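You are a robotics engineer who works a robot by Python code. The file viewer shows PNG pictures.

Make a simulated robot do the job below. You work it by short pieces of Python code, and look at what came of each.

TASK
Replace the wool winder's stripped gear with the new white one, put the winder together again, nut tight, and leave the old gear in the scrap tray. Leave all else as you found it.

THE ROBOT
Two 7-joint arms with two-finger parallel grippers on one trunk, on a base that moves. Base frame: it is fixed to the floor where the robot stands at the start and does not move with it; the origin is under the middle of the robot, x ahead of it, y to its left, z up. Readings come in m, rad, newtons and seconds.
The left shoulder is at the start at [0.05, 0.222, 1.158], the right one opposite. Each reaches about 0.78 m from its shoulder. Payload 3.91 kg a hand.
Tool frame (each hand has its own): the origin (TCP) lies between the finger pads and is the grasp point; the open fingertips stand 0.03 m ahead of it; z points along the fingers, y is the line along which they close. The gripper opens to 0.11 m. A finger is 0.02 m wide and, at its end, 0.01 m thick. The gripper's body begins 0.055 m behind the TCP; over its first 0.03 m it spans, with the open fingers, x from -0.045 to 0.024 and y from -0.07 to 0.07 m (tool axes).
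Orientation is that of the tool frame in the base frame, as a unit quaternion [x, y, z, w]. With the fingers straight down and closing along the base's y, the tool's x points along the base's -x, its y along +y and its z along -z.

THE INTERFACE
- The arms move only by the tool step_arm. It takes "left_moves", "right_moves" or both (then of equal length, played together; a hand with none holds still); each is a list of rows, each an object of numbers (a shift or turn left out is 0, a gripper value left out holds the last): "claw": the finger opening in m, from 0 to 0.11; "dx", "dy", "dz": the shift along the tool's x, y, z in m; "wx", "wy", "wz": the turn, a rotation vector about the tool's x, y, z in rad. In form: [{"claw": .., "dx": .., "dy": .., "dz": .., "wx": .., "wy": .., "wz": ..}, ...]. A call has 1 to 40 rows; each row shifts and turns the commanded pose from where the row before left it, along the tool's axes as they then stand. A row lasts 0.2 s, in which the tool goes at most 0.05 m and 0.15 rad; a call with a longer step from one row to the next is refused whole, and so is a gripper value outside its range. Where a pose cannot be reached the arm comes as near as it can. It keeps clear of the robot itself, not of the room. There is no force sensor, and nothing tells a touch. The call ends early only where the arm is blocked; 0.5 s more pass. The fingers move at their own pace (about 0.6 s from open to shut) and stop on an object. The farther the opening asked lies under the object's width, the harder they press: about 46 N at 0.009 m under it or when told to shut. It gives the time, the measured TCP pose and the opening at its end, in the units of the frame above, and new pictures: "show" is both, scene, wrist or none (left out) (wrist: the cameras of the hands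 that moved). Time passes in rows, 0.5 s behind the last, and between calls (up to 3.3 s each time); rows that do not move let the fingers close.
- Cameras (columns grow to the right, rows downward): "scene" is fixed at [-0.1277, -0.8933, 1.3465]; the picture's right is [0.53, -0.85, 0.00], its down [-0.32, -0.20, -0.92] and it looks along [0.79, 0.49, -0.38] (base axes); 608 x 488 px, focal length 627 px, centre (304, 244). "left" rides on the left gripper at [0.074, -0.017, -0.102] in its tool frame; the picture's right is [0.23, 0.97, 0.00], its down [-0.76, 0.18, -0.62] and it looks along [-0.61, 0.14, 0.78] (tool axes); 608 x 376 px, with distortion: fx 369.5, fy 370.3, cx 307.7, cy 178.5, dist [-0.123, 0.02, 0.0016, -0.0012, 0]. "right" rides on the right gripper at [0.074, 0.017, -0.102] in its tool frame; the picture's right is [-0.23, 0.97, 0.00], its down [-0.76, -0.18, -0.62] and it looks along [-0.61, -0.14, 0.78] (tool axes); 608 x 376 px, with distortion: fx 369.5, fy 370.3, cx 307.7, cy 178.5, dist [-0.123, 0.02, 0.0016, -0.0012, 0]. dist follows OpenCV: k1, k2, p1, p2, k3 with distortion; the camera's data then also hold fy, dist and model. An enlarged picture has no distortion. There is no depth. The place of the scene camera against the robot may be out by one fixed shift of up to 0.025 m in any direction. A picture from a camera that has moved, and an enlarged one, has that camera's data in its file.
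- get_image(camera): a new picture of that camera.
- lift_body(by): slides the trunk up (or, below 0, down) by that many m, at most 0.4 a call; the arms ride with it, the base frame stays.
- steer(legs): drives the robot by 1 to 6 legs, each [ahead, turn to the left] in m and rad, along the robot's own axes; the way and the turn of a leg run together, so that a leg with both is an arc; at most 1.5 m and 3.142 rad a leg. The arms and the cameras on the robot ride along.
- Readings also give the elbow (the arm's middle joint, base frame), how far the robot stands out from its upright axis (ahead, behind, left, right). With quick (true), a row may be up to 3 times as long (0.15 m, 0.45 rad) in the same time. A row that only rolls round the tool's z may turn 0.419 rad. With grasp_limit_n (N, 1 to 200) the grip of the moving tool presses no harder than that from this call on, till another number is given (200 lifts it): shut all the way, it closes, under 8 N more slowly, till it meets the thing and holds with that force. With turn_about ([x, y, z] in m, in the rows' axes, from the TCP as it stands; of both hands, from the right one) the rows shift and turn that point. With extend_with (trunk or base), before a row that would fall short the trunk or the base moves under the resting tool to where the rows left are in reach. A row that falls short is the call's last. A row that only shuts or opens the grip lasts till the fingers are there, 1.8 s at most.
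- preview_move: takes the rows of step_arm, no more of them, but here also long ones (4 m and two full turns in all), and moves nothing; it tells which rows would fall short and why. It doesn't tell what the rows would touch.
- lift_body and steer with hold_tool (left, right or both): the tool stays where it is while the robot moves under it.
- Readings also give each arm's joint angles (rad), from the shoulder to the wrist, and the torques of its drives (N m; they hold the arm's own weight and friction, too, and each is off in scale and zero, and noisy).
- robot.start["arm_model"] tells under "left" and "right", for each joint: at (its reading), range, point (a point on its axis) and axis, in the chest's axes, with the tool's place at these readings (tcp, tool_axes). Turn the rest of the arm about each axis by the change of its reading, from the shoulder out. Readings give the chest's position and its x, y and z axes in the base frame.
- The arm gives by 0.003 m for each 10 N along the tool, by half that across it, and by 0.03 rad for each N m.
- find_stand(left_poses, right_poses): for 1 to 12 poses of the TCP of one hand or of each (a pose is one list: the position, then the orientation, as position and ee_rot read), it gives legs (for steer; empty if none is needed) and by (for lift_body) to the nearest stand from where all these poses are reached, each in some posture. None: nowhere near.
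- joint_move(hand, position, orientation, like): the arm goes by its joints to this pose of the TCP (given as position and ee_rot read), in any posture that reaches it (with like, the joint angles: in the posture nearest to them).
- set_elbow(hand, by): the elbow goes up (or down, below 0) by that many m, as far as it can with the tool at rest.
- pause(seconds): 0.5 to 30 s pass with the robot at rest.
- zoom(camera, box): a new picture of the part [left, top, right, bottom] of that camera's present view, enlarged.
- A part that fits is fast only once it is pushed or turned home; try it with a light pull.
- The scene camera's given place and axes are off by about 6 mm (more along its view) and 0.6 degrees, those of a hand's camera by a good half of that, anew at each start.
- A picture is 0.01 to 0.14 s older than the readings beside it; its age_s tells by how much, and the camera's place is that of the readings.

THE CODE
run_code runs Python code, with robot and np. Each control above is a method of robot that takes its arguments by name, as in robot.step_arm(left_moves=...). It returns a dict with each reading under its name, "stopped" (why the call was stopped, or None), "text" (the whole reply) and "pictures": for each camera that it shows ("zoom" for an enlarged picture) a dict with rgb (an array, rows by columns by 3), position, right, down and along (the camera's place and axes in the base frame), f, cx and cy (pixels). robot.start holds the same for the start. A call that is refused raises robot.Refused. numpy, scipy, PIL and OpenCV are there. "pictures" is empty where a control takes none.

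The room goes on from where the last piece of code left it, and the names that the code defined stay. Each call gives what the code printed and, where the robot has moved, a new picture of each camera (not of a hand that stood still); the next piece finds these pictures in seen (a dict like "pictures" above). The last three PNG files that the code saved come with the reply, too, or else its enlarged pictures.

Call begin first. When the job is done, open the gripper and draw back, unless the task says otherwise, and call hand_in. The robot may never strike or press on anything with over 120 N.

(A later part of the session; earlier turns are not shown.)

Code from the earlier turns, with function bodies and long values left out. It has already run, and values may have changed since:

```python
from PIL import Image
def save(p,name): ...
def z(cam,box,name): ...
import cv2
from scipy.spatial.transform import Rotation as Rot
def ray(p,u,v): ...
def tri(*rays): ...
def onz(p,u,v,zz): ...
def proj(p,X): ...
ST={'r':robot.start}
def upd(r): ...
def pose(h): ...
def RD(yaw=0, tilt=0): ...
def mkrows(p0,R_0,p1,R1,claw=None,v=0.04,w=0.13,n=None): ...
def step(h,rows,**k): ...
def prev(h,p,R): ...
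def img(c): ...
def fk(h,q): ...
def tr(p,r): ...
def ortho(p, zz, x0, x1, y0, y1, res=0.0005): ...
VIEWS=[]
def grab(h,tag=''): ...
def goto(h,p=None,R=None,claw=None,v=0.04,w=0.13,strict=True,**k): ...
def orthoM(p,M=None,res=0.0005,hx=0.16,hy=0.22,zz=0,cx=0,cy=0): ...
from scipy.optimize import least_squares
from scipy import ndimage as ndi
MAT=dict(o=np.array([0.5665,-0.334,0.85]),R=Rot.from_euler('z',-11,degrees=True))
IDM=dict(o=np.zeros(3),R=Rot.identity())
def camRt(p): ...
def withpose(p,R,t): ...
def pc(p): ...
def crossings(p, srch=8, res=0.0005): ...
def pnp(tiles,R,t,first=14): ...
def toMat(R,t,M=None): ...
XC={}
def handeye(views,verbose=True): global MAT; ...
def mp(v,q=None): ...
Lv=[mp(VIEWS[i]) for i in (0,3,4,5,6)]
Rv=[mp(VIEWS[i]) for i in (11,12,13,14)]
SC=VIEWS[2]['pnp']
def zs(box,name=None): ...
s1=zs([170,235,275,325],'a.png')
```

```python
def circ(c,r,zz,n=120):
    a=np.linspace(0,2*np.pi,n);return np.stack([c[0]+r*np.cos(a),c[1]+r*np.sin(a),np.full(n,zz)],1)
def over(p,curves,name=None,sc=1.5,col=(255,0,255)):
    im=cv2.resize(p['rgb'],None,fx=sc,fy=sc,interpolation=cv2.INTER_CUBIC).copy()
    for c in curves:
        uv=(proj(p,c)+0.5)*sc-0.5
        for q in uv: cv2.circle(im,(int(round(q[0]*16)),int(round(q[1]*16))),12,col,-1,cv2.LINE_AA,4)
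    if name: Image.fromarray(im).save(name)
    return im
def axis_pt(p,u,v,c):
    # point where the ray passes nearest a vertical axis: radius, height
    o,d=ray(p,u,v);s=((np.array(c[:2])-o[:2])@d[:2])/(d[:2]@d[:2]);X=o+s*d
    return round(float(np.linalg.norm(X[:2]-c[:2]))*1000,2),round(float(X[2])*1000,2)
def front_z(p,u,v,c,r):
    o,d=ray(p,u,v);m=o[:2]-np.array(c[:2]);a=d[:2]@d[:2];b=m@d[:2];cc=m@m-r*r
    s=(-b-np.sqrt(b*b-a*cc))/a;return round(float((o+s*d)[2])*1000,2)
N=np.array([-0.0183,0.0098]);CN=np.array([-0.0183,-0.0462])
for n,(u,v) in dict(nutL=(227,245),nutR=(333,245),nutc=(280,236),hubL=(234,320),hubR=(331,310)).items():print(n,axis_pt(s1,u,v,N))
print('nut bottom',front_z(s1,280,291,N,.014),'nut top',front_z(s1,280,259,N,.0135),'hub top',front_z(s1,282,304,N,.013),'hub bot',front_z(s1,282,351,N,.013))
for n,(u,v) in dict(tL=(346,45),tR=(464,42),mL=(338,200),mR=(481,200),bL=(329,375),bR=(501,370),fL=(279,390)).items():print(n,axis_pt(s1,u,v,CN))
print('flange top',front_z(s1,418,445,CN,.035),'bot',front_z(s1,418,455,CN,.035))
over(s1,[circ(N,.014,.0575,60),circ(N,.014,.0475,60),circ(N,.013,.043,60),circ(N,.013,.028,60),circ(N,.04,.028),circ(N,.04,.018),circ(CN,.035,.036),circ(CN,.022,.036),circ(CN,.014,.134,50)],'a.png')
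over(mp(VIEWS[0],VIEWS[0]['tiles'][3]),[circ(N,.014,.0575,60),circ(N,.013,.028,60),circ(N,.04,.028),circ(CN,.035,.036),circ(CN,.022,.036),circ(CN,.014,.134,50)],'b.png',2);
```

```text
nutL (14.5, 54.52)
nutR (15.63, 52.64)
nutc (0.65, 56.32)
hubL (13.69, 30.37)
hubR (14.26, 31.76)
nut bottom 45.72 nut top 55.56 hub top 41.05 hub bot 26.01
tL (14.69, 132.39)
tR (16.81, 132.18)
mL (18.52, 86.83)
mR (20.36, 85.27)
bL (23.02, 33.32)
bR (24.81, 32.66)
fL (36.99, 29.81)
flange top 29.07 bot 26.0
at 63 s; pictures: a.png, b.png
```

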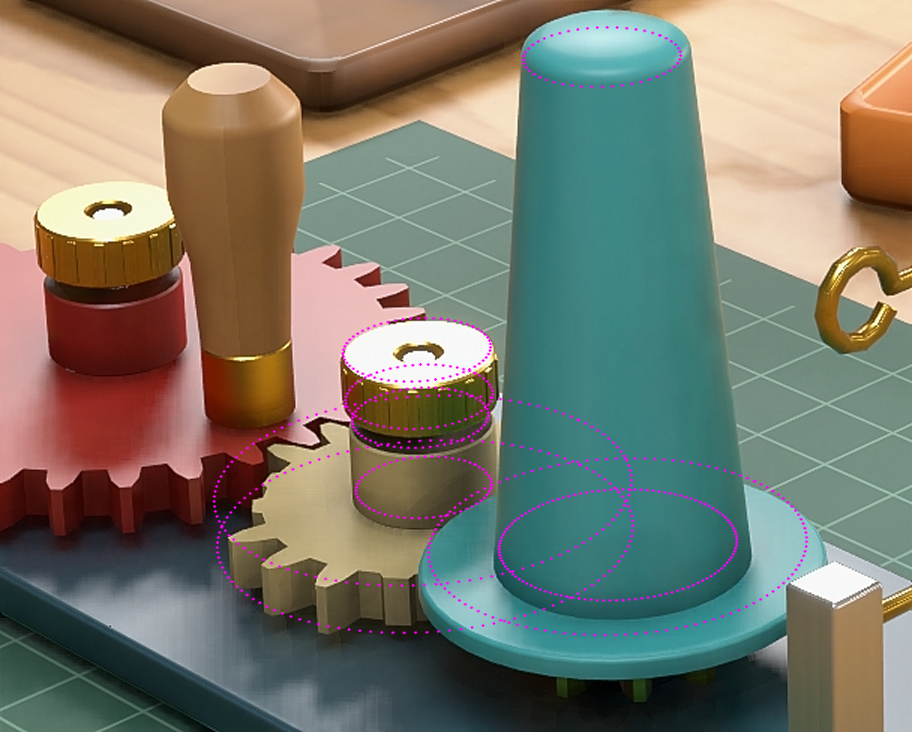

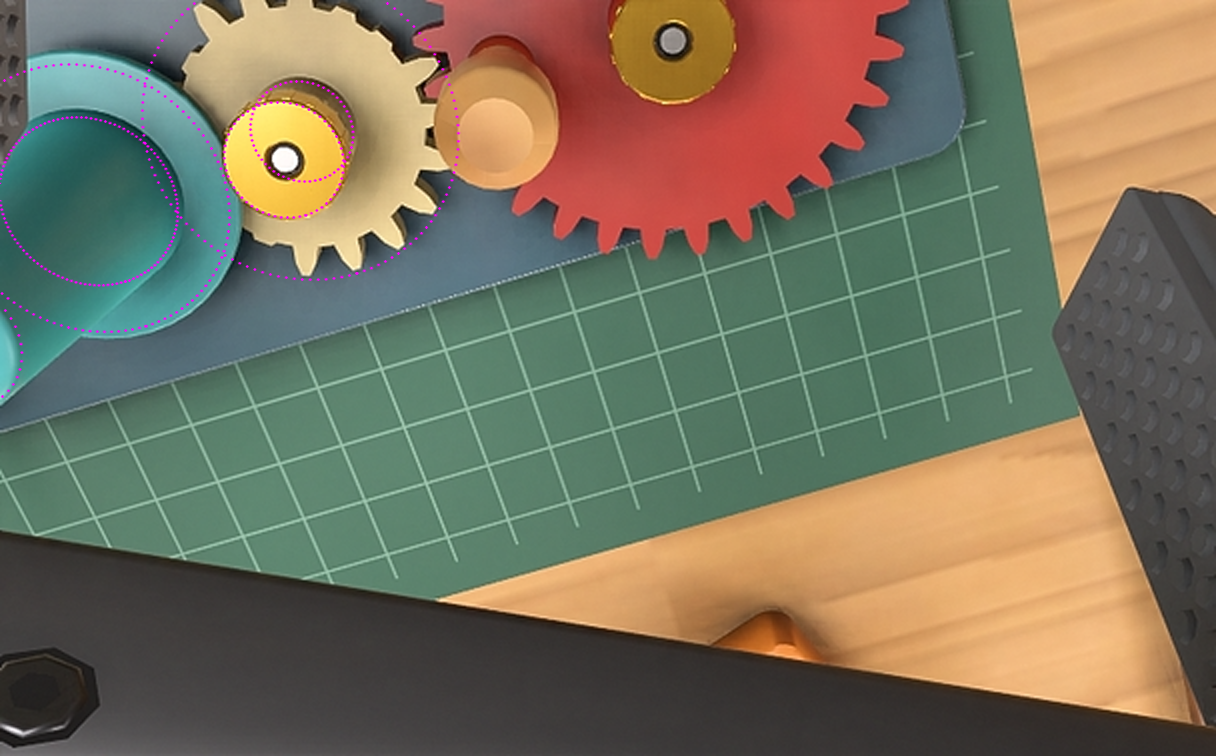

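```python
def M2B(P): return MAT['R'].apply(P)+MAT['o']
def B2M(P): return MAT['R'].inv().apply(np.array(P)-MAT['o'])
MY=np.degrees(MAT['R'].as_rotvec()[2])
def claw(h,w,n=1,**k):
    r=step(h,[dict(claw=w)]*n,**k);print(h,'gap',r[h+'_finger_gap']);return r
goto('right',[0.52,-0.36,1.11],RD(MY,0))
def nominal(h):
    v=[v for v in VIEWS if v['cam']==h];Rs=[];ts=[]
    for w in v:
        R,t=camRt(w['p']);Rs.append((w['pose'][1].inv()*R).as_quat());ts.append(w['pose'][1].inv().apply(t-w['pose'][0]))
    return Rot.from_quat(Rs).mean(),np.mean(ts,0),np.std(ts,0)
HE={}
for h in ('left','right'):
    R,t,s=nominal(h);print(h,t,s,R.as_matrix().T)
    HE[h]=(R*XC[h][0],t+R.apply(XC[h][1]))
    print(HE[h][1])
def zt(h,box):
    return withpose(pc(robot.zoom(camera=h,box=box)['pictures']['zoom']),*HE[h])
def tipcurves(g):
    out=[]
    for s in (-1,1):
        out.append(np.array([[x,s*g/2,0.03] for x in np.linspace(-.01,.01,11)]))
        out.append(np.array([[.01,s*(g/2+y),0.03] for y in np.linspace(0,.01,6)]))
        out.append(np.array([[.01,s*g/2,zz] for zz in np.linspace(0,.03,16)]))
    return out
FT={}
for h in ('left','right'):
    for g in (0.03,):
        claw(h,g,2);FT[h,g]=q=zt(h,[224,55,384,154])
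        over(q,tipcurves(ST['r'][h+'_finger_gap']),h+'.png',1.6)
```

```text
right at [ 0.5203 -0.3596  1.1105] err [0.3 0.4 0.5] rot err [-0.01 -0.11  0.26] gap 0.1101 q [2.192, 0.424, -1.82, 1.805, -1.018, 1.478, -2.182]
left [ 0.0746 -0.0172 -0.1022] [0.0002 0.0008 0.0013] [[ 0.2277  0.9737  0.0005]
 [-0.7616  0.1784 -0.6231]
 [-0.6068  0.1415  0.7822]]
[ 0.0717 -0.014  -0.1017]
right [ 0.0737  0.0163 -0.1018] [0.0014 0.0008 0.001 ] [[-0.2266  0.974   0.0002]
 [-0.7623 -0.1773 -0.6224]
 [-0.6062 -0.1412  0.7827]]
[ 0.0731  0.0176 -0.1045]
left gap 0.0302
right gap 0.0299
at 69 s; pictures: scene, right, left, left.png, right.png
```

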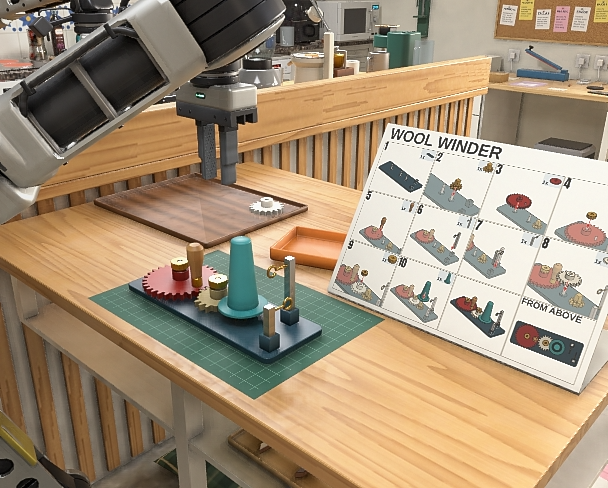

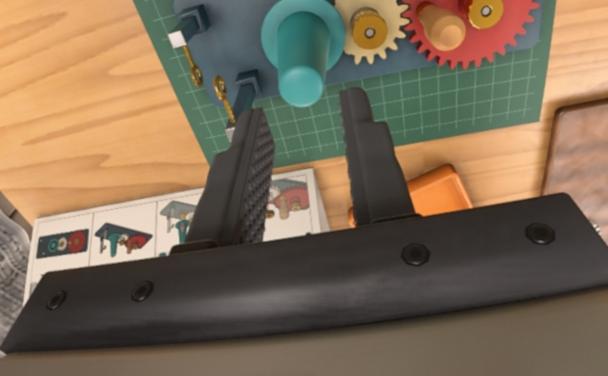

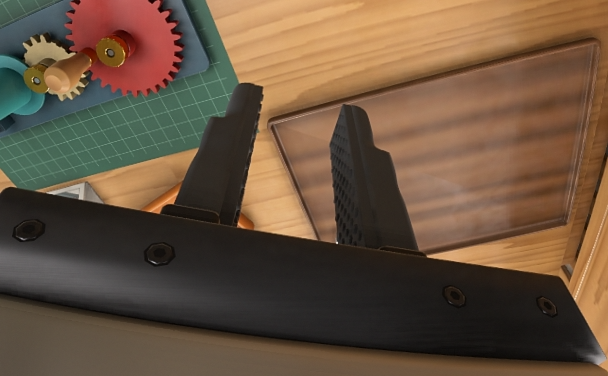

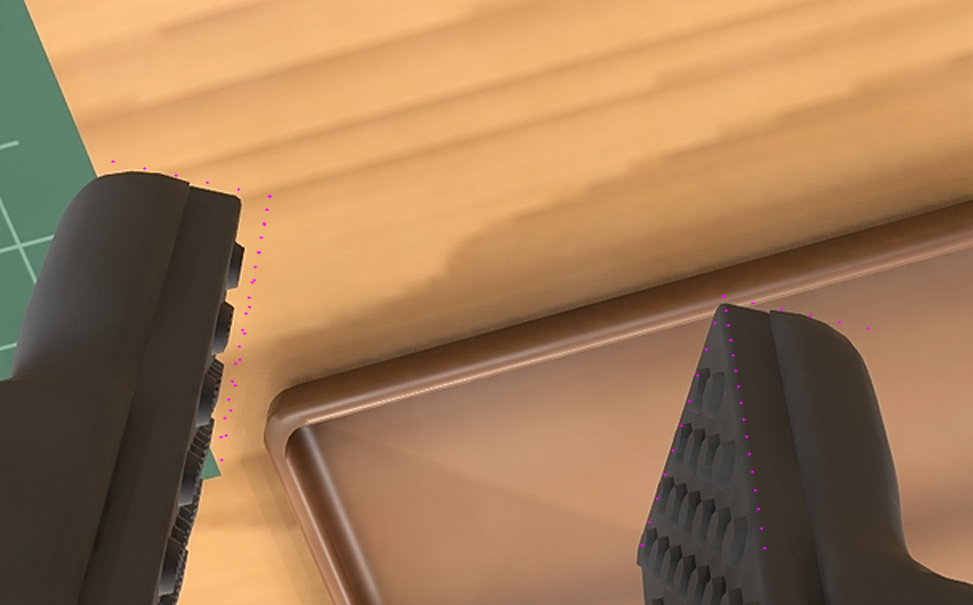

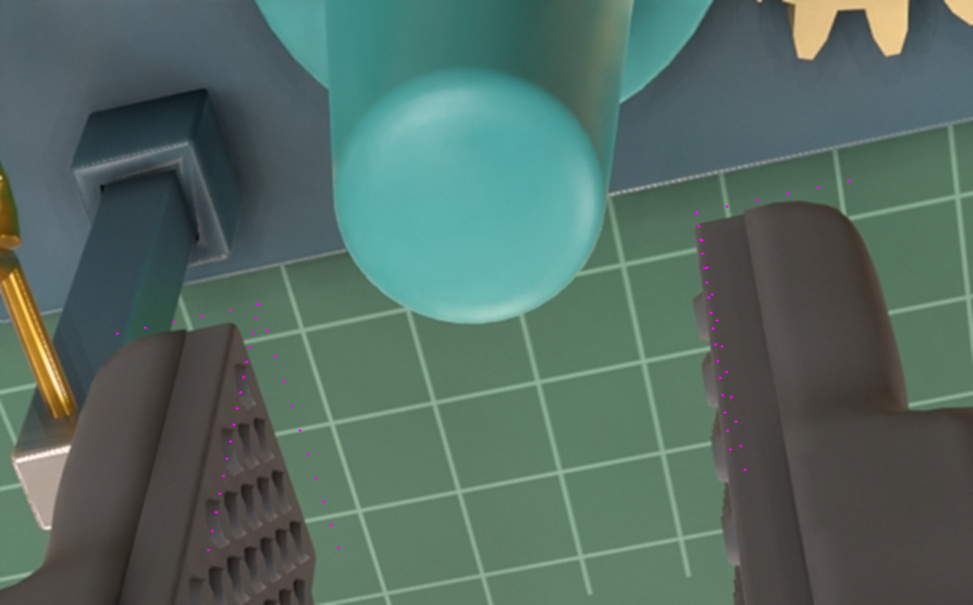

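```python
ims=[]
for h,bx in (('left',[[120,40,200,90],[395,110,475,160]]),('right',[[130,110,210,160],[410,50,490,100]])):
    claw(h,0.11,2)
    for k,b in enumerate(bx):
        FT[h,k]=q=zt(h,b);ims.append(over(q,tipcurves(ST['r'][h+'_finger_gap']),None,1.0))
Image.fromarray(np.vstack([np.hstack(ims[:2]),np.hstack(ims[2:])])).save('a.png');print(ims[0].shape)
```

```text
left gap 0.1097
right gap 0.1095
(378, 608, 3)
at 71 s; pictures: scene, right, left, a.png
```

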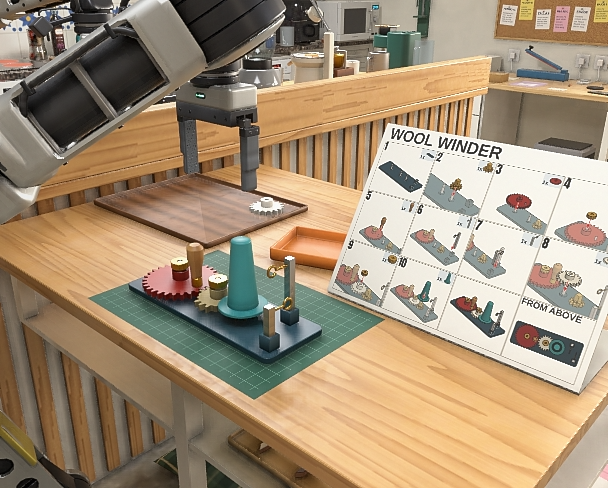

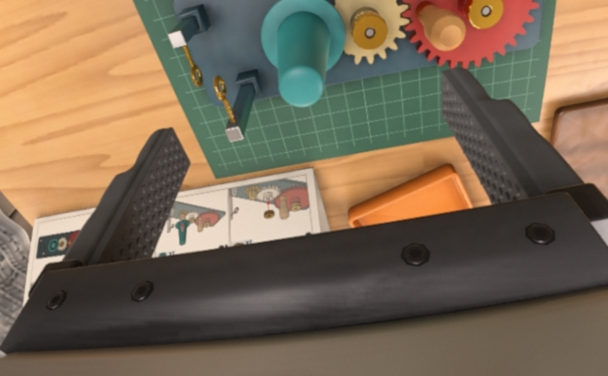

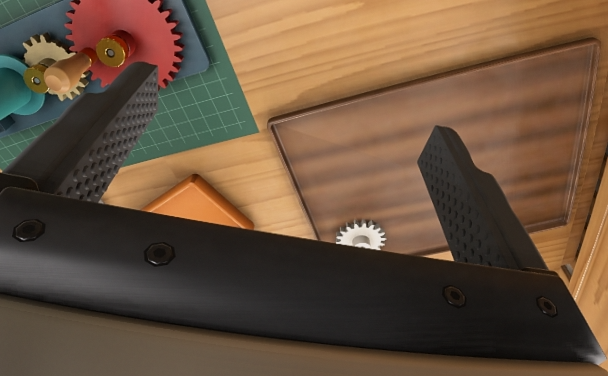

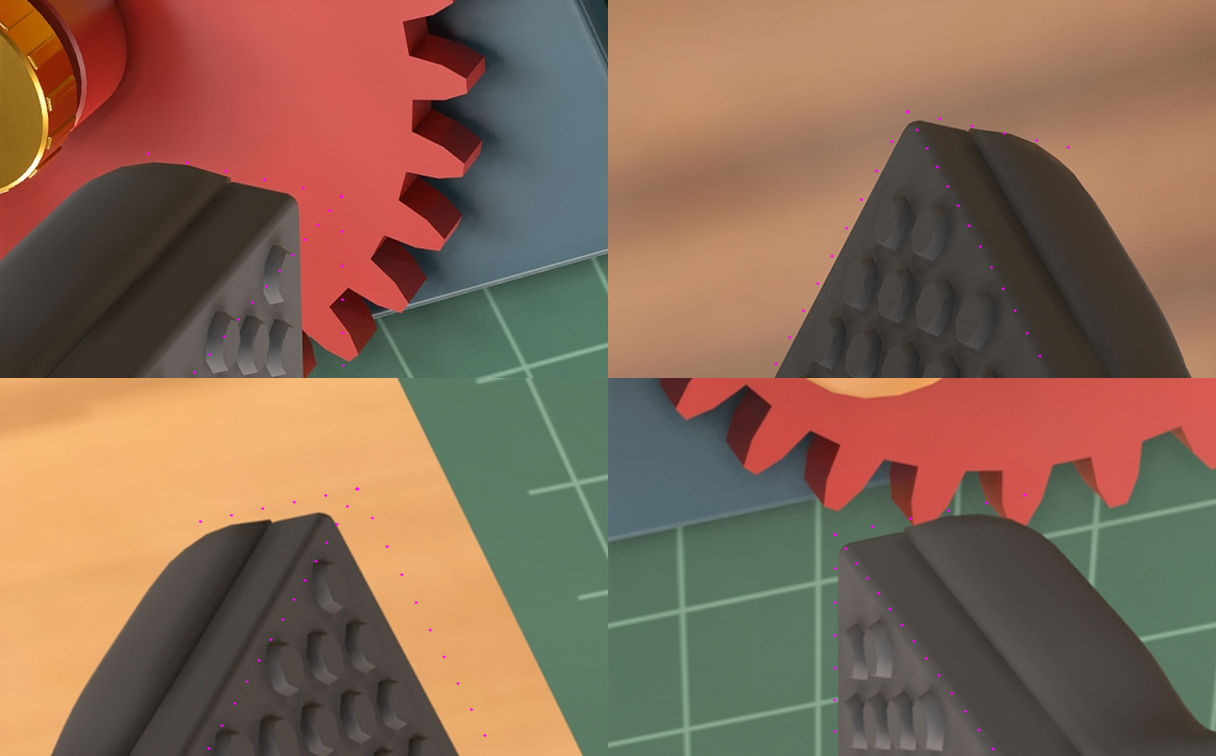

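```python
obs={'left':[(FT['left',0.03],(241/1.6,197/1.6),-1,.0302),(FT['left',0.03],(721/1.6,303/1.6),1,.0302),(FT['left',0],(298,197),-1,.1097),(FT['left',1],(911-608,119),1,.1097)],
'right':[(FT['right',0.03],(235/1.6,322/1.6),-1,.0299),(FT['right',0.03],(697/1.6,224/1.6),1,.0299),(FT['right',0],(328,511-378),-1,.1095),(FT['right',1],(840-608,545-378),1,.1095)]}
for h in obs:
    def res(x):
        return np.concatenate([proj(q,np.array([x[0],x[1]+s*(g/2+x[3]),x[2]]))[0]-uv for q,uv,s,g in obs[h]])
    o=least_squares(res,[.01,0,.03,0.0008],x_scale=.001);print(h,o.x*1000,o.fun.round(1))
```

```text
left [10.248  -1.0318 28.3987  0.6735] [-0.3 -0.1 -0.3 -0.3  0.5 -1.4 -0.2  1.7]
right [ 9.7568 -0.8005 28.6867  0.7515] [-0.2 -1.   0.1  0.2 -0.5 -2.4  0.5  2.7]
at 71 s; pictures: none, as the robot has not moved
```

```python
HE['left']=(HE['left'][0],HE['left'][1]+[-0.0002,0.0010,0]);HE['right']=(HE['right'][0],HE['right'][1]+[0.0002,0.0008,0])
def tcp_from(h,o):
    R=o['R']*HE[h][0].inv();return o['t']-R.apply(HE[h][1]),R
E=[]
for v in VIEWS:
    if v['cam']=='scene':continue
    p,R=tcp_from(v['cam'],v['pnp']);Rc,tc=camRt(v['p'])
    E.append(np.r_[(M2B(p)-v['pose'][0])*1000,np.degrees((MAT['R']*R*v['pose'][1].inv()).as_rotvec())])
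E=np.array(E);print(E.round(2),E.mean(0),E.std(0))
LAST={}
def locate(h,quiet=False):
    boxes=[[0,0,304,188],[152,0,456,188],[304,0,608,188],[152,80,456,268]]
    tiles=[robot.zoom(camera=h,box=b)['pictures']['zoom'] for b in boxes]
    p,R=pose(h);Rm,pm=toMat(R,p)
    o=pnp(tiles,Rm*HE[h][0],pm+Rm.apply(HE[h][1]),first=10)
    if o is None or len(o['C'])<15:
        print('no grid; reading only');o=dict(R=Rm*HE[h][0],t=pm+Rm.apply(HE[h][1]),C=[],med=0)
    o['tiles']=[withpose(pc(q),o['R'],o['t']) for q in tiles];LAST[h]=o
    p2,R2=tcp_from(h,o)
    if not quiet:
        zax=R2.apply([0,0,1]);xa=R2.apply([1,0,0])
        print(h,'mat TCP mm',(p2*1000).round(2),'yaw',round(np.degrees(np.arctan2(-xa[1],-xa[0])),2),'lean deg',np.degrees(zax[:2]).round(2),'vs reading',((p2-pm)*1000).round(2),'n',len(o['C']),round(o['med'],3))
    return p2,R2
def zm(h,box,name=None):
    q=robot.zoom(camera=h,box=box)['pictures']['zoom']
    if name: save(q,name)
    return withpose(pc(q),LAST[h]['R'],LAST[h]['t'])
def gom(h,P,yaw,tilt=0,**k): return goto(h,M2B(np.array(P,float)),RD(MY+yaw,tilt),**k)
def shift(h,dP=(0,0,0),dR=None,n=None,v=0.04,w=0.13,claw=None,**k):
    # relative move, mat axes, from the commanded pose
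    p,R=pose(h);d=MAT['R'].apply(dP)
    R1=R if dR is None else MAT['R']*dR*MAT['R'].inv()*R
    return step(h,mkrows(p,R,p+d,R1,claw,v,w,n),**k)
def servo(h,P,yaw,tilt=0,it=2,tol=0.0003,**k):
    for i in range(it+1):
        p,R=locate(h);dR=RD(yaw,tilt)*R.inv();d=np.array(P)-p
        if i==it or (np.linalg.norm(d)<tol and dR.magnitude()<0.004):break
        assert np.linalg.norm(d)<0.008
        shift(h,d,dR,**k)
    return p,R
CN=np.array([-0.0184,-0.0470])
gom('right',[CN[0],CN[1],0.19],0,claw=0.065)
servo('right',[CN[0],CN[1],0.19],0)
q=zm('right',[200,0,420,136]);over(q,[circ(CN,.038,.031),circ(CN,.024,.032),circ(CN,.016,.133,50)],'a.png');
```

```text
[[-0.6  -0.99 -0.03 -0.15 -0.02  0.02]
 [ 0.03 -1.55 -0.13 -0.04  0.03 -0.09]
 [-0.   -0.27  0.11  0.04 -0.07  0.13]
 [-0.98 -1.    0.78 -0.01  0.17 -0.21]
 [-0.79 -0.92 -1.1  -0.03 -0.07 -0.13]
 [-1.18 -1.58  0.3   0.06 -0.08  0.21]
 [ 1.02 -0.76 -0.04 -0.03  0.    0.03]
 [-1.38 -0.95 -0.44  0.1   0.05 -0.02]
 [ 0.85 -0.13 -1.63 -0.13 -0.01 -0.16]
 [-1.22 -0.63  1.33  0.09  0.04 -0.06]
 [-0.5   0.2   0.42 -0.01 -0.23 -0.02]
 [-0.59 -1.31 -0.19 -0.    0.04  0.11]
 [-1.15 -1.26  0.24  0.02 -0.01  0.2 ]
 [-1.36  0.19  0.56  0.01 -0.09 -0.01]] [-0.562  -0.7833  0.013  -0.0059 -0.0189  0.001 ] [0.7488 0.566  0.7143 0.0668 0.0876 0.1225]
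right at [ 0.5421 -0.3752  1.0395] err [-1.6261 -1.0061 -1.1735] rot err [0.14 0.22 0.14] gap 0.065 q [2.059, 0.405, -1.925, 1.78, -1.148, 1.351, -2.215]
right mat TCP mm [-18.78 -48.95 189.37] yaw 0.09 lean deg [-0.32  0.12] vs reading [ 1.03 -0.65  0.55] n 104 0.035
right mat TCP mm [-18.05 -46.41 190.32] yaw 0.1 lean deg [ 0.05 -0.29] vs reading [-0.41 -0.57  0.09] n 106 0.033
right mat TCP mm [-18.07 -46.35 190.37] yaw -0.3 lean deg [0.06 0.27] vs reading [-0.49 -0.72  0.14] n 110 0.033
at 74 s; pictures: scene, right, a.png
```

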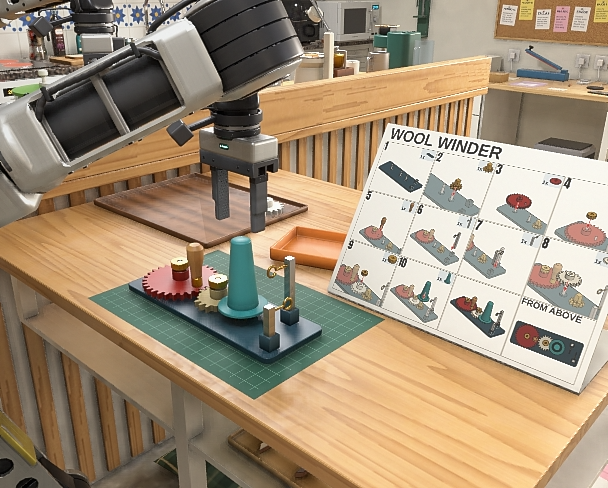

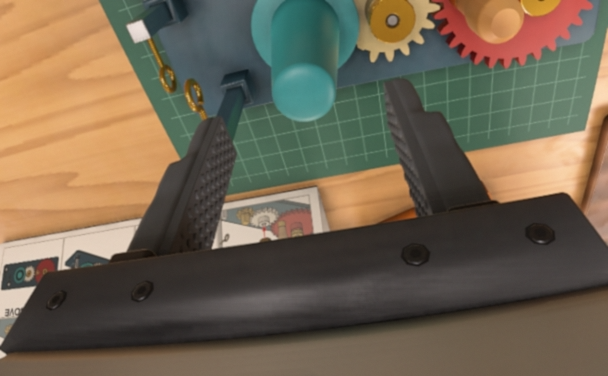

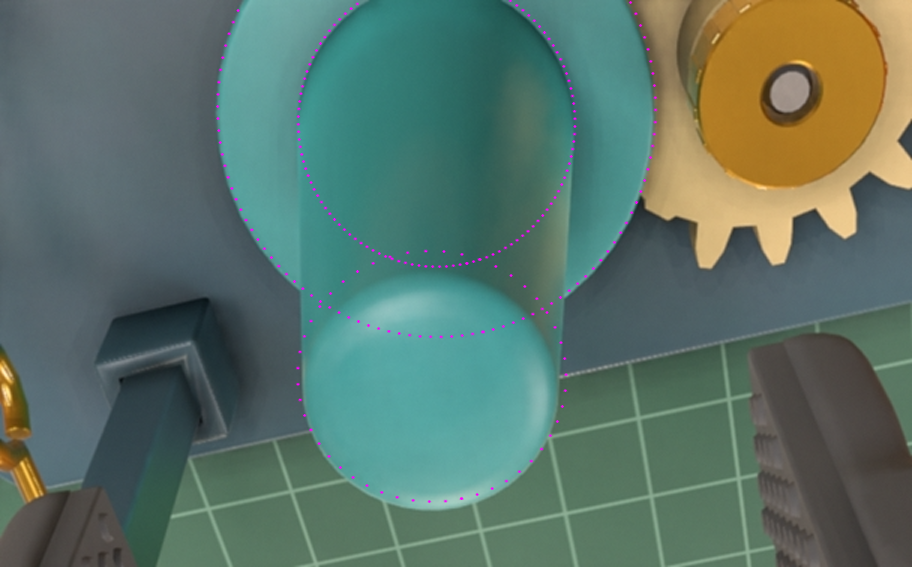

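```python
MAT['o']=MAT['o']+[0.00056,0.00078,0]
shift('right',[0,-0.0004,-0.066],claw=0.055,v=0.02)
servo('right',[CN[0],CN[1],0.124],0,it=1,tol=0.0005)
r=claw('right',0.0)
CG=locate('right');print(r['right_joint torques'])
cone0=zm('right',[200,0,420,136]);over(cone0,[circ(CN,.038,.031),circ(CN,.024,.032),circ(CN,.016,.133,50)],'a.png');
cone0t=zt('right',[200,0,420,200])
s2=zs([170,225,290,335],'b.png')
```

```text
right mat TCP mm [-18.01 -46.38 124.93] yaw -0.24 lean deg [0.07 0.19] vs reading [ 0.84  0.29 -1.19] n 45 0.021
right mat TCP mm [-18.78 -46.93 124.13] yaw -0.24 lean deg [0.12 0.2 ] vs reading [-0.61  0.62 -1.1 ] n 46 0.023
right gap 0.0356
right mat TCP mm [-18.74 -47.03 123.95] yaw 0.04 lean deg [0.09 0.21] vs reading [-0.56  0.52 -1.18] n 45 0.018
[10.13, -0.86, 7.1, -1.03, -0.03, -0.06, 0.0]
at 76 s; pictures: scene, right, a.png, b.png
```

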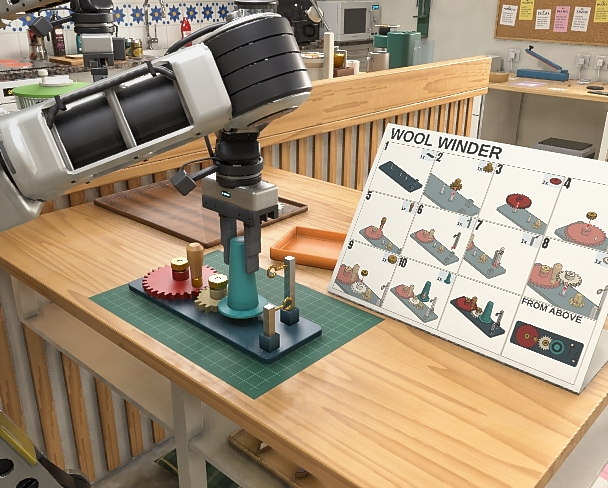

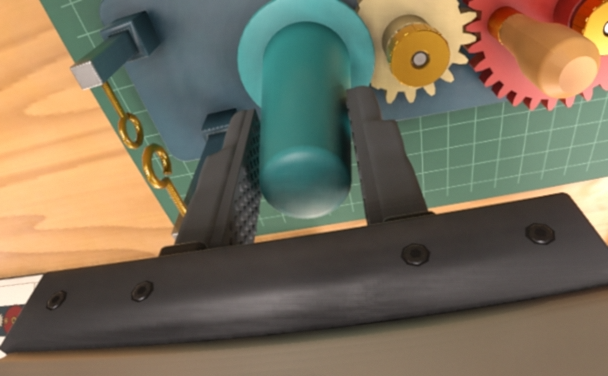

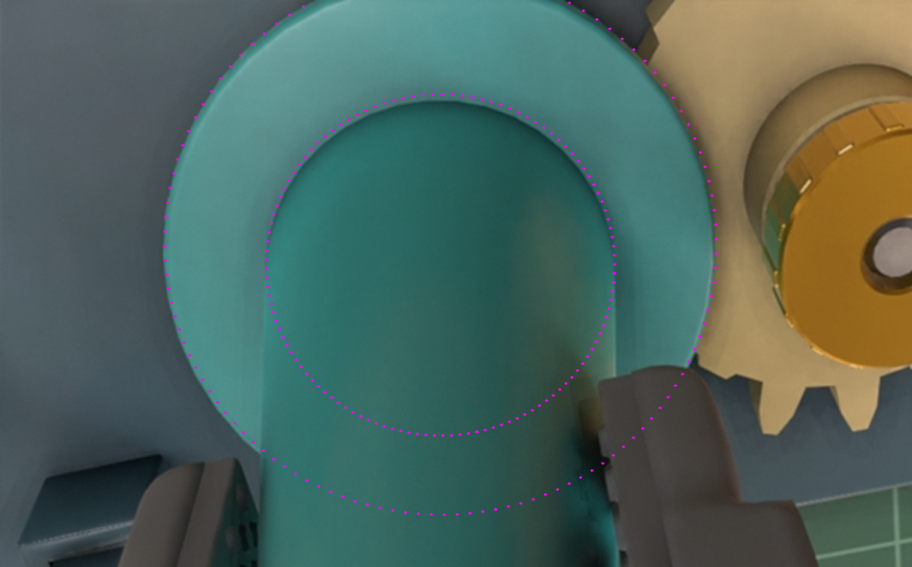

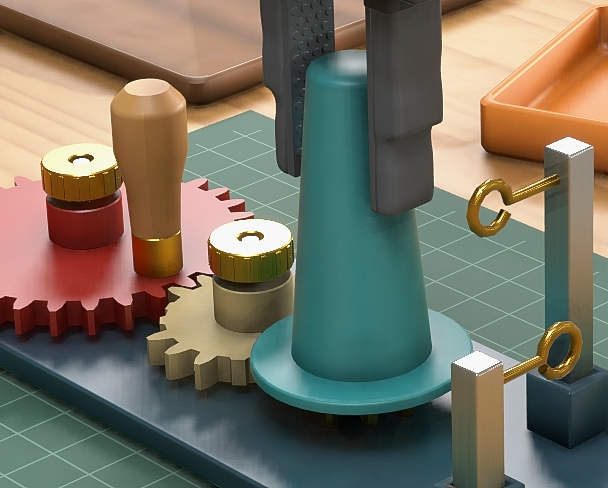

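```python
r=shift('right',[0,0,0.008],v=0.002);print(r['right_joint torques'],r['right_finger_gap'])
locate('right')
s2=zs([170,225,290,335],'b.png')
```

```text
[10.54, 0.0, 7.45, -1.5, 0.09, 0.08, -0.07] 0.0356
right mat TCP mm [-18.35 -47.55 131.23] yaw 0.09 lean deg [0.09 0.18] vs reading [ 0.3   0.7  -1.19] n 45 0.017
at 77 s; pictures: scene, right, b.png
```

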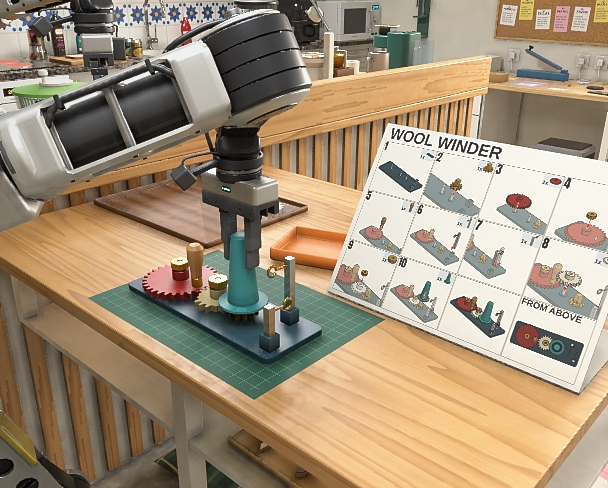

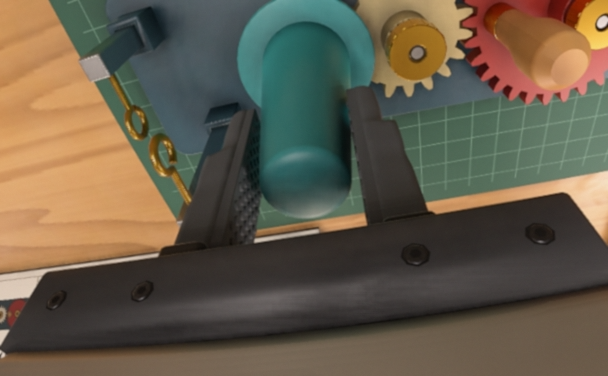

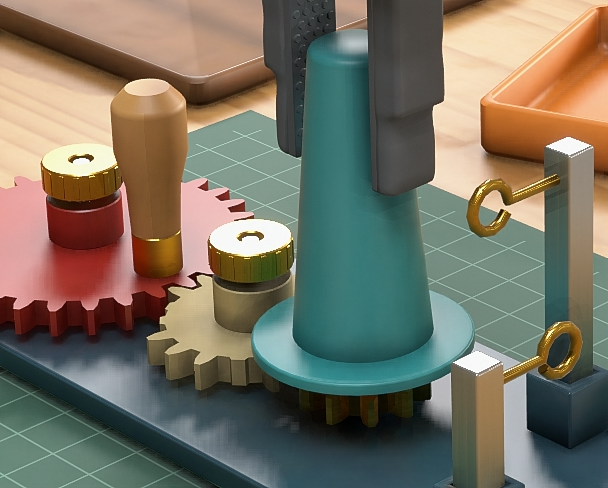

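```python
r=shift('right',[0,0,0.037],v=0.004);print(r['right_joint torques'],r['right_finger_gap'])
locate('right')
s2=zs([190,240,290,330],'b.png')
```

```text
[10.46, -0.21, 7.45, -1.86, 0.08, 0.08, -0.05] 0.0356
right mat TCP mm [-17.85 -47.27 168.75] yaw 0.05 lean deg [0.09 0.21] vs reading [0.58 1.05 0.52] n 57 0.021
at 80 s; pictures: scene, right, b.png
```

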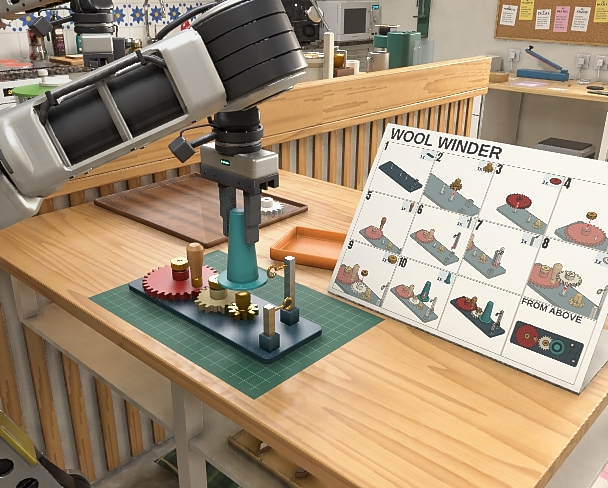

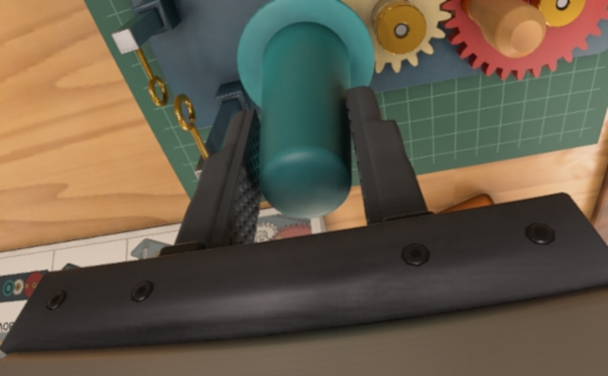

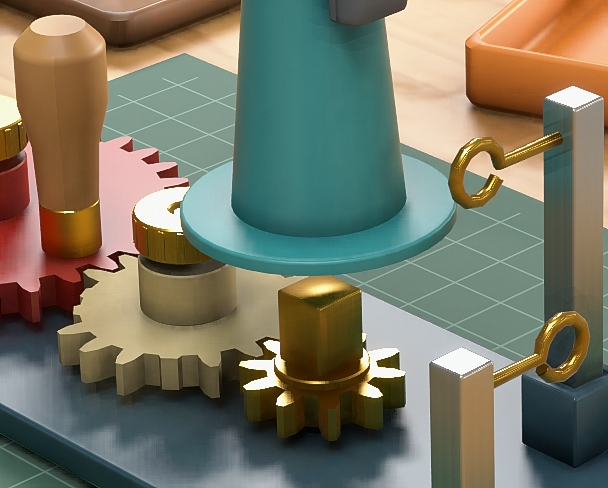

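```python
pin0=zs([215,280,275,330],'a.png')
shift('right',[0,0,0.065],v=0.015)
gom('right',[-0.05,-0.265,0.232],0,v=0.025)
gom('right',[-0.05,-0.265,0.102],0,v=0.02)
locate('right')
s2=zs([260,300,420,450],'b.png')
```

```text
right at [ 0.4692 -0.5799  1.0848] err [-2.3035  1.4207  2.1265] rot err [0.01 0.11 0.14] gap 0.0356 q [2.154, 0.93, -1.974, 1.714, -1.225, 1.604, -2.742]
right at [ 0.473  -0.5829  0.9501] err [ 1.4965 -1.5793 -2.5735] rot err [-0.46  0.04  0.02] gap 0.0356 q [1.929, 0.934, -2.107, 1.775, -1.414, 1.297, -2.697]
no grid; reading only
right mat TCP mm [ -48.23 -266.26   99.43] yaw 0.02 lean deg [ 0.04 -0.46] vs reading [0. 0. 0.] n 0 0
at 85 s; pictures: scene, right, a.png, b.png
```

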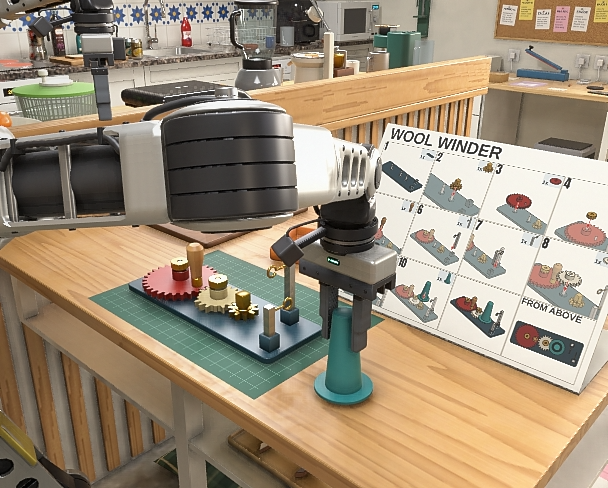

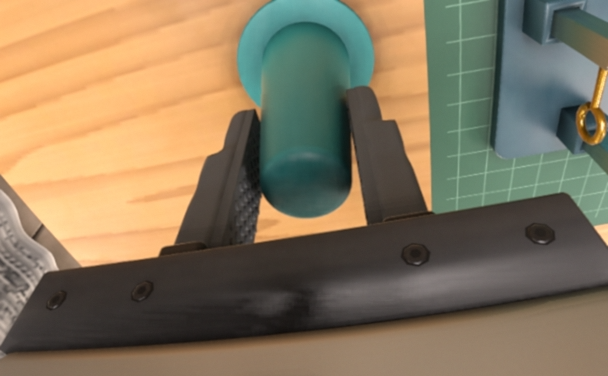

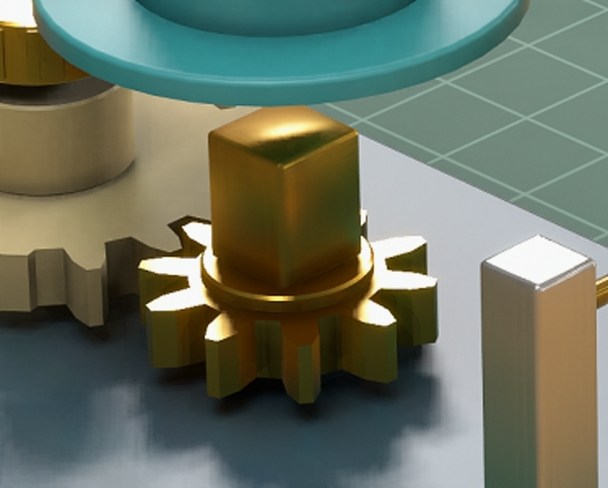

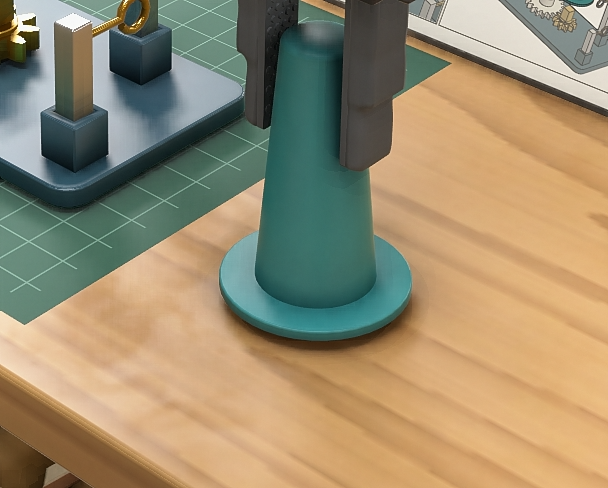

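```python
def force(h,r=None):
    r=r or ST['r'];return np.array(r[h+'_joint torques'])
def jac(h,q):
    T=fk(h,q);J=np.zeros((6,7))
    for i in range(7):
        q2=np.array(q,float);q2[i]+=1e-5;T2=fk(h,q2)
        J[:3,i]=(T2[:3,3]-T[:3,3])/1e-5;J[3:,i]=Rot.from_matrix(T2[:3,:3]@T[:3,:3].T).as_rotvec()/1e-5
    A=MAT['R'].inv().as_matrix()@np.array(ST['r']['chest axes']).T
    J[:3]=A@J[:3];J[3:]=A@J[3:];return J
def dF(h,t0):
    # force that the arm exerts, mat axes
    J=jac(h,ST['r'][h+'_joint angles']);return np.linalg.lstsq(J[:3].T,force(h)-t0,rcond=None)[0].round(1)
t0=force('right')
for i in range(5):
    r=shift('right',[0,0,-0.0015])
    print((B2M(pose('right')[0])*1000).round(1),force('right'),dF('right',t0))
    if dF('right',t0)[2]<-4:break
s2=zs([300,360,390,420],'b.png')
```

```text
[ -48.2 -265.7   97.8] [ 9.09 -2.73  7.53 -0.73 -0.06 -0.05 -0.01] [ 2.2  0.  -2.7]
[ -47.5 -266.3   98.5] [ 9.12 -2.95  7.56 -0.8  -0.08 -0.05 -0.03] [ 2.7  0.2 -2.9]
[ -46.4 -266.1   95.2] [ 9.12 -2.92  7.54 -0.54 -0.05 -0.03 -0.01] [ 2.1  0.5 -2.6]
[ -46.4 -266.2   95.1] [ 8.1  -2.86  7.14 -0.59  0.08 -0.16 -0.06] [ 2.7  0.6 -5.1]
at 87 s; pictures: scene, right, b.png
```

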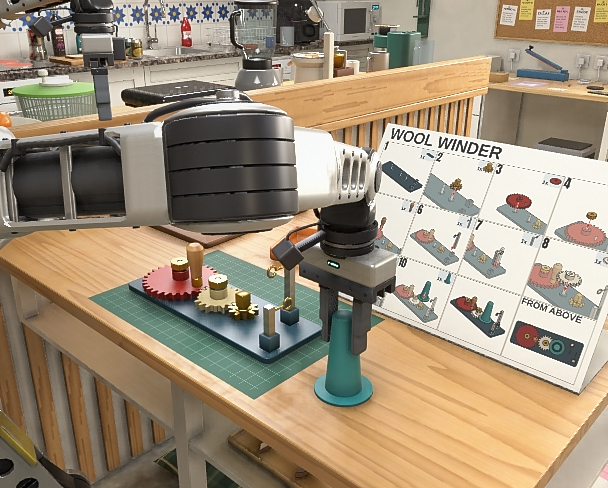

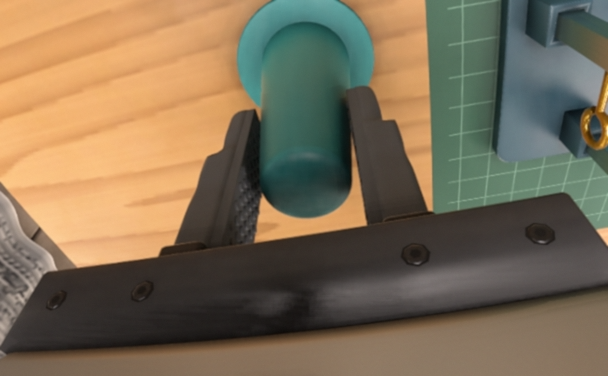

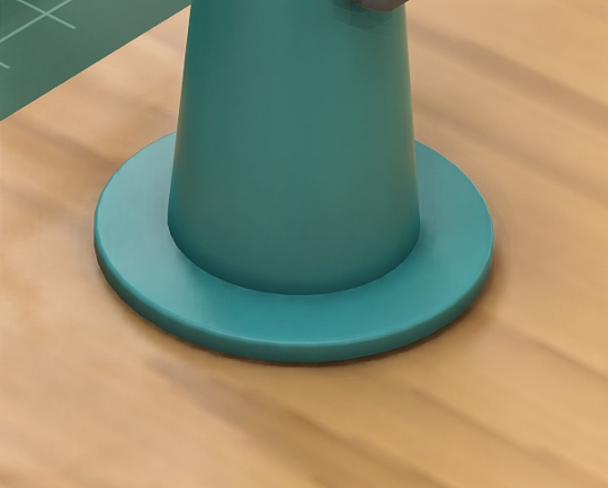

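```python
CONE_PARK=pose('right');CONE_Q=ST['r']['right_joint angles']
conePt=zt('right',[200,0,420,200]);conePfull=img('right')
claw('right',0.055)
conePt2=zt('right',[200,0,420,200]);conePfull2=img('right')
print(np.abs(conePt2['rgb'].astype(int)-conePt['rgb']).mean())
shift('right',[0,0,0.10],v=0.02)
gom('right',[-0.06,0.0098,0.20],0)
gom('right',[-0.07,-0.01,0.17],0,5)
locate('right')
q=zm('right',[200,30,400,154],'a.png')
Image.fromarray(orthoM(zm('right',[180,10,420,160]),IDM,0.0002,0.06,0.09,0.0265,-0.0183,0.0)).save('b.png')
```

```text
right gap 0.0546
17.734113930659984
right at [ 0.5152 -0.3098  1.0504] err [ 0.8605 -0.1042 -0.2735] rot err [-0.13 -0.1  -0.43] gap 0.0546 q [2.1, 0.309, -1.843, 1.897, -1.117, 1.333, -1.986]
right at [ 0.5009 -0.3257  1.0216] err [0.1689 1.513  0.9265] rot err [ 0.21 -0.19  0.47] gap 0.0546 q [2.044, 0.354, -1.897, 1.922, -1.112, 1.325, -2.046]
right mat TCP mm [-70.05  -8.95 169.4 ] yaw 0.4 lean deg [-4.83  0.24] vs reading [ 0.08 -0.46 -1.52] n 60 0.026
at 92 s; pictures: scene, right, a.png, b.png
```

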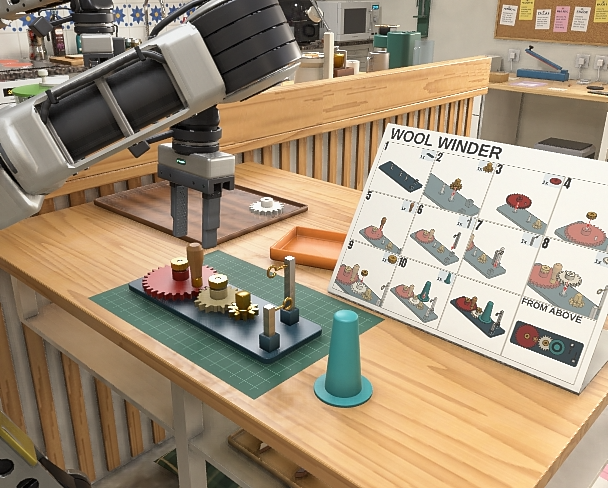

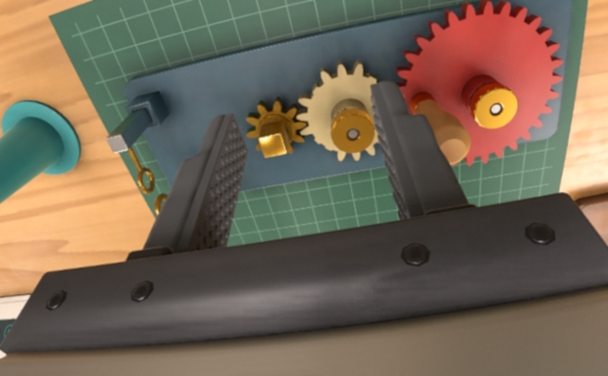

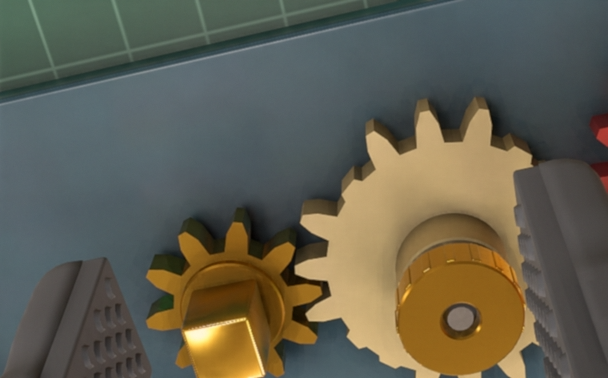

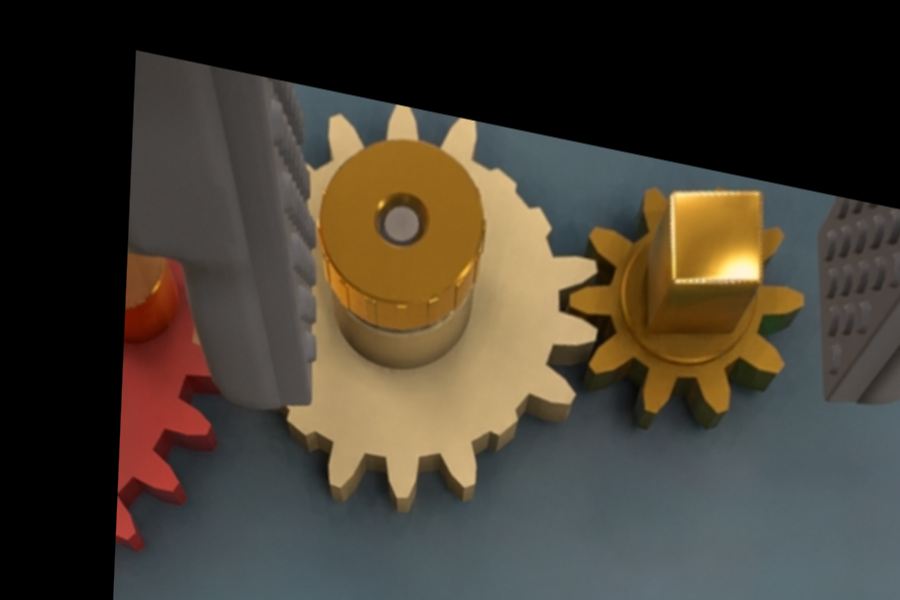

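```python
N=np.array([-0.0183,0.0096])
ref_scene=zs([110,230,340,380])
gom('right',[N[0],N[1],0.15],-145,claw=0.042)
servo('right',[N[0],N[1],0.15],-145,it=1)
shift('right',[0,0,-0.05],v=0.015)
servo('right',[N[0],N[1],0.10],-145,it=1)
q=zm('right',[240,20,400,120]);over(q,[circ(N,.0145,.057),circ(N,.003,.055,24)],'a.png');
s2=zs([170,215,280,320],'b.png')
```

```text
right at [ 0.5568 -0.3208  1.0012] err [ 1.5714 -2.9184  0.5265] rot err [-0.02  0.11 -0.3 ] gap 0.0426 q [2.293, 0.052, -2.286, 1.749, -0.803, 0.958, 0.237]
right mat TCP mm [-16.47   7.47 150.52] yaw -145.26 lean deg [-0.07 -0.04] vs reading [-0.27  0.43 -0.01] n 59 0.026
right mat TCP mm [-17.71   9.94 149.03] yaw -145.28 lean deg [-0.07 -0.07] vs reading [-0.44  0.56  0.  ] n 58 0.027
right mat TCP mm [-18.65   9.76  99.72] yaw -145.25 lean deg [-0.1  -0.07] vs reading [0.46 0.85 0.19] n 34 0.025
right mat TCP mm [-18.01  10.36 100.43] yaw -144.73 lean deg [-0.1  -0.06] vs reading [-0.08 -0.83  0.  ] n 33 0.022
at 99 s; pictures: scene, right, a.png, b.png
```

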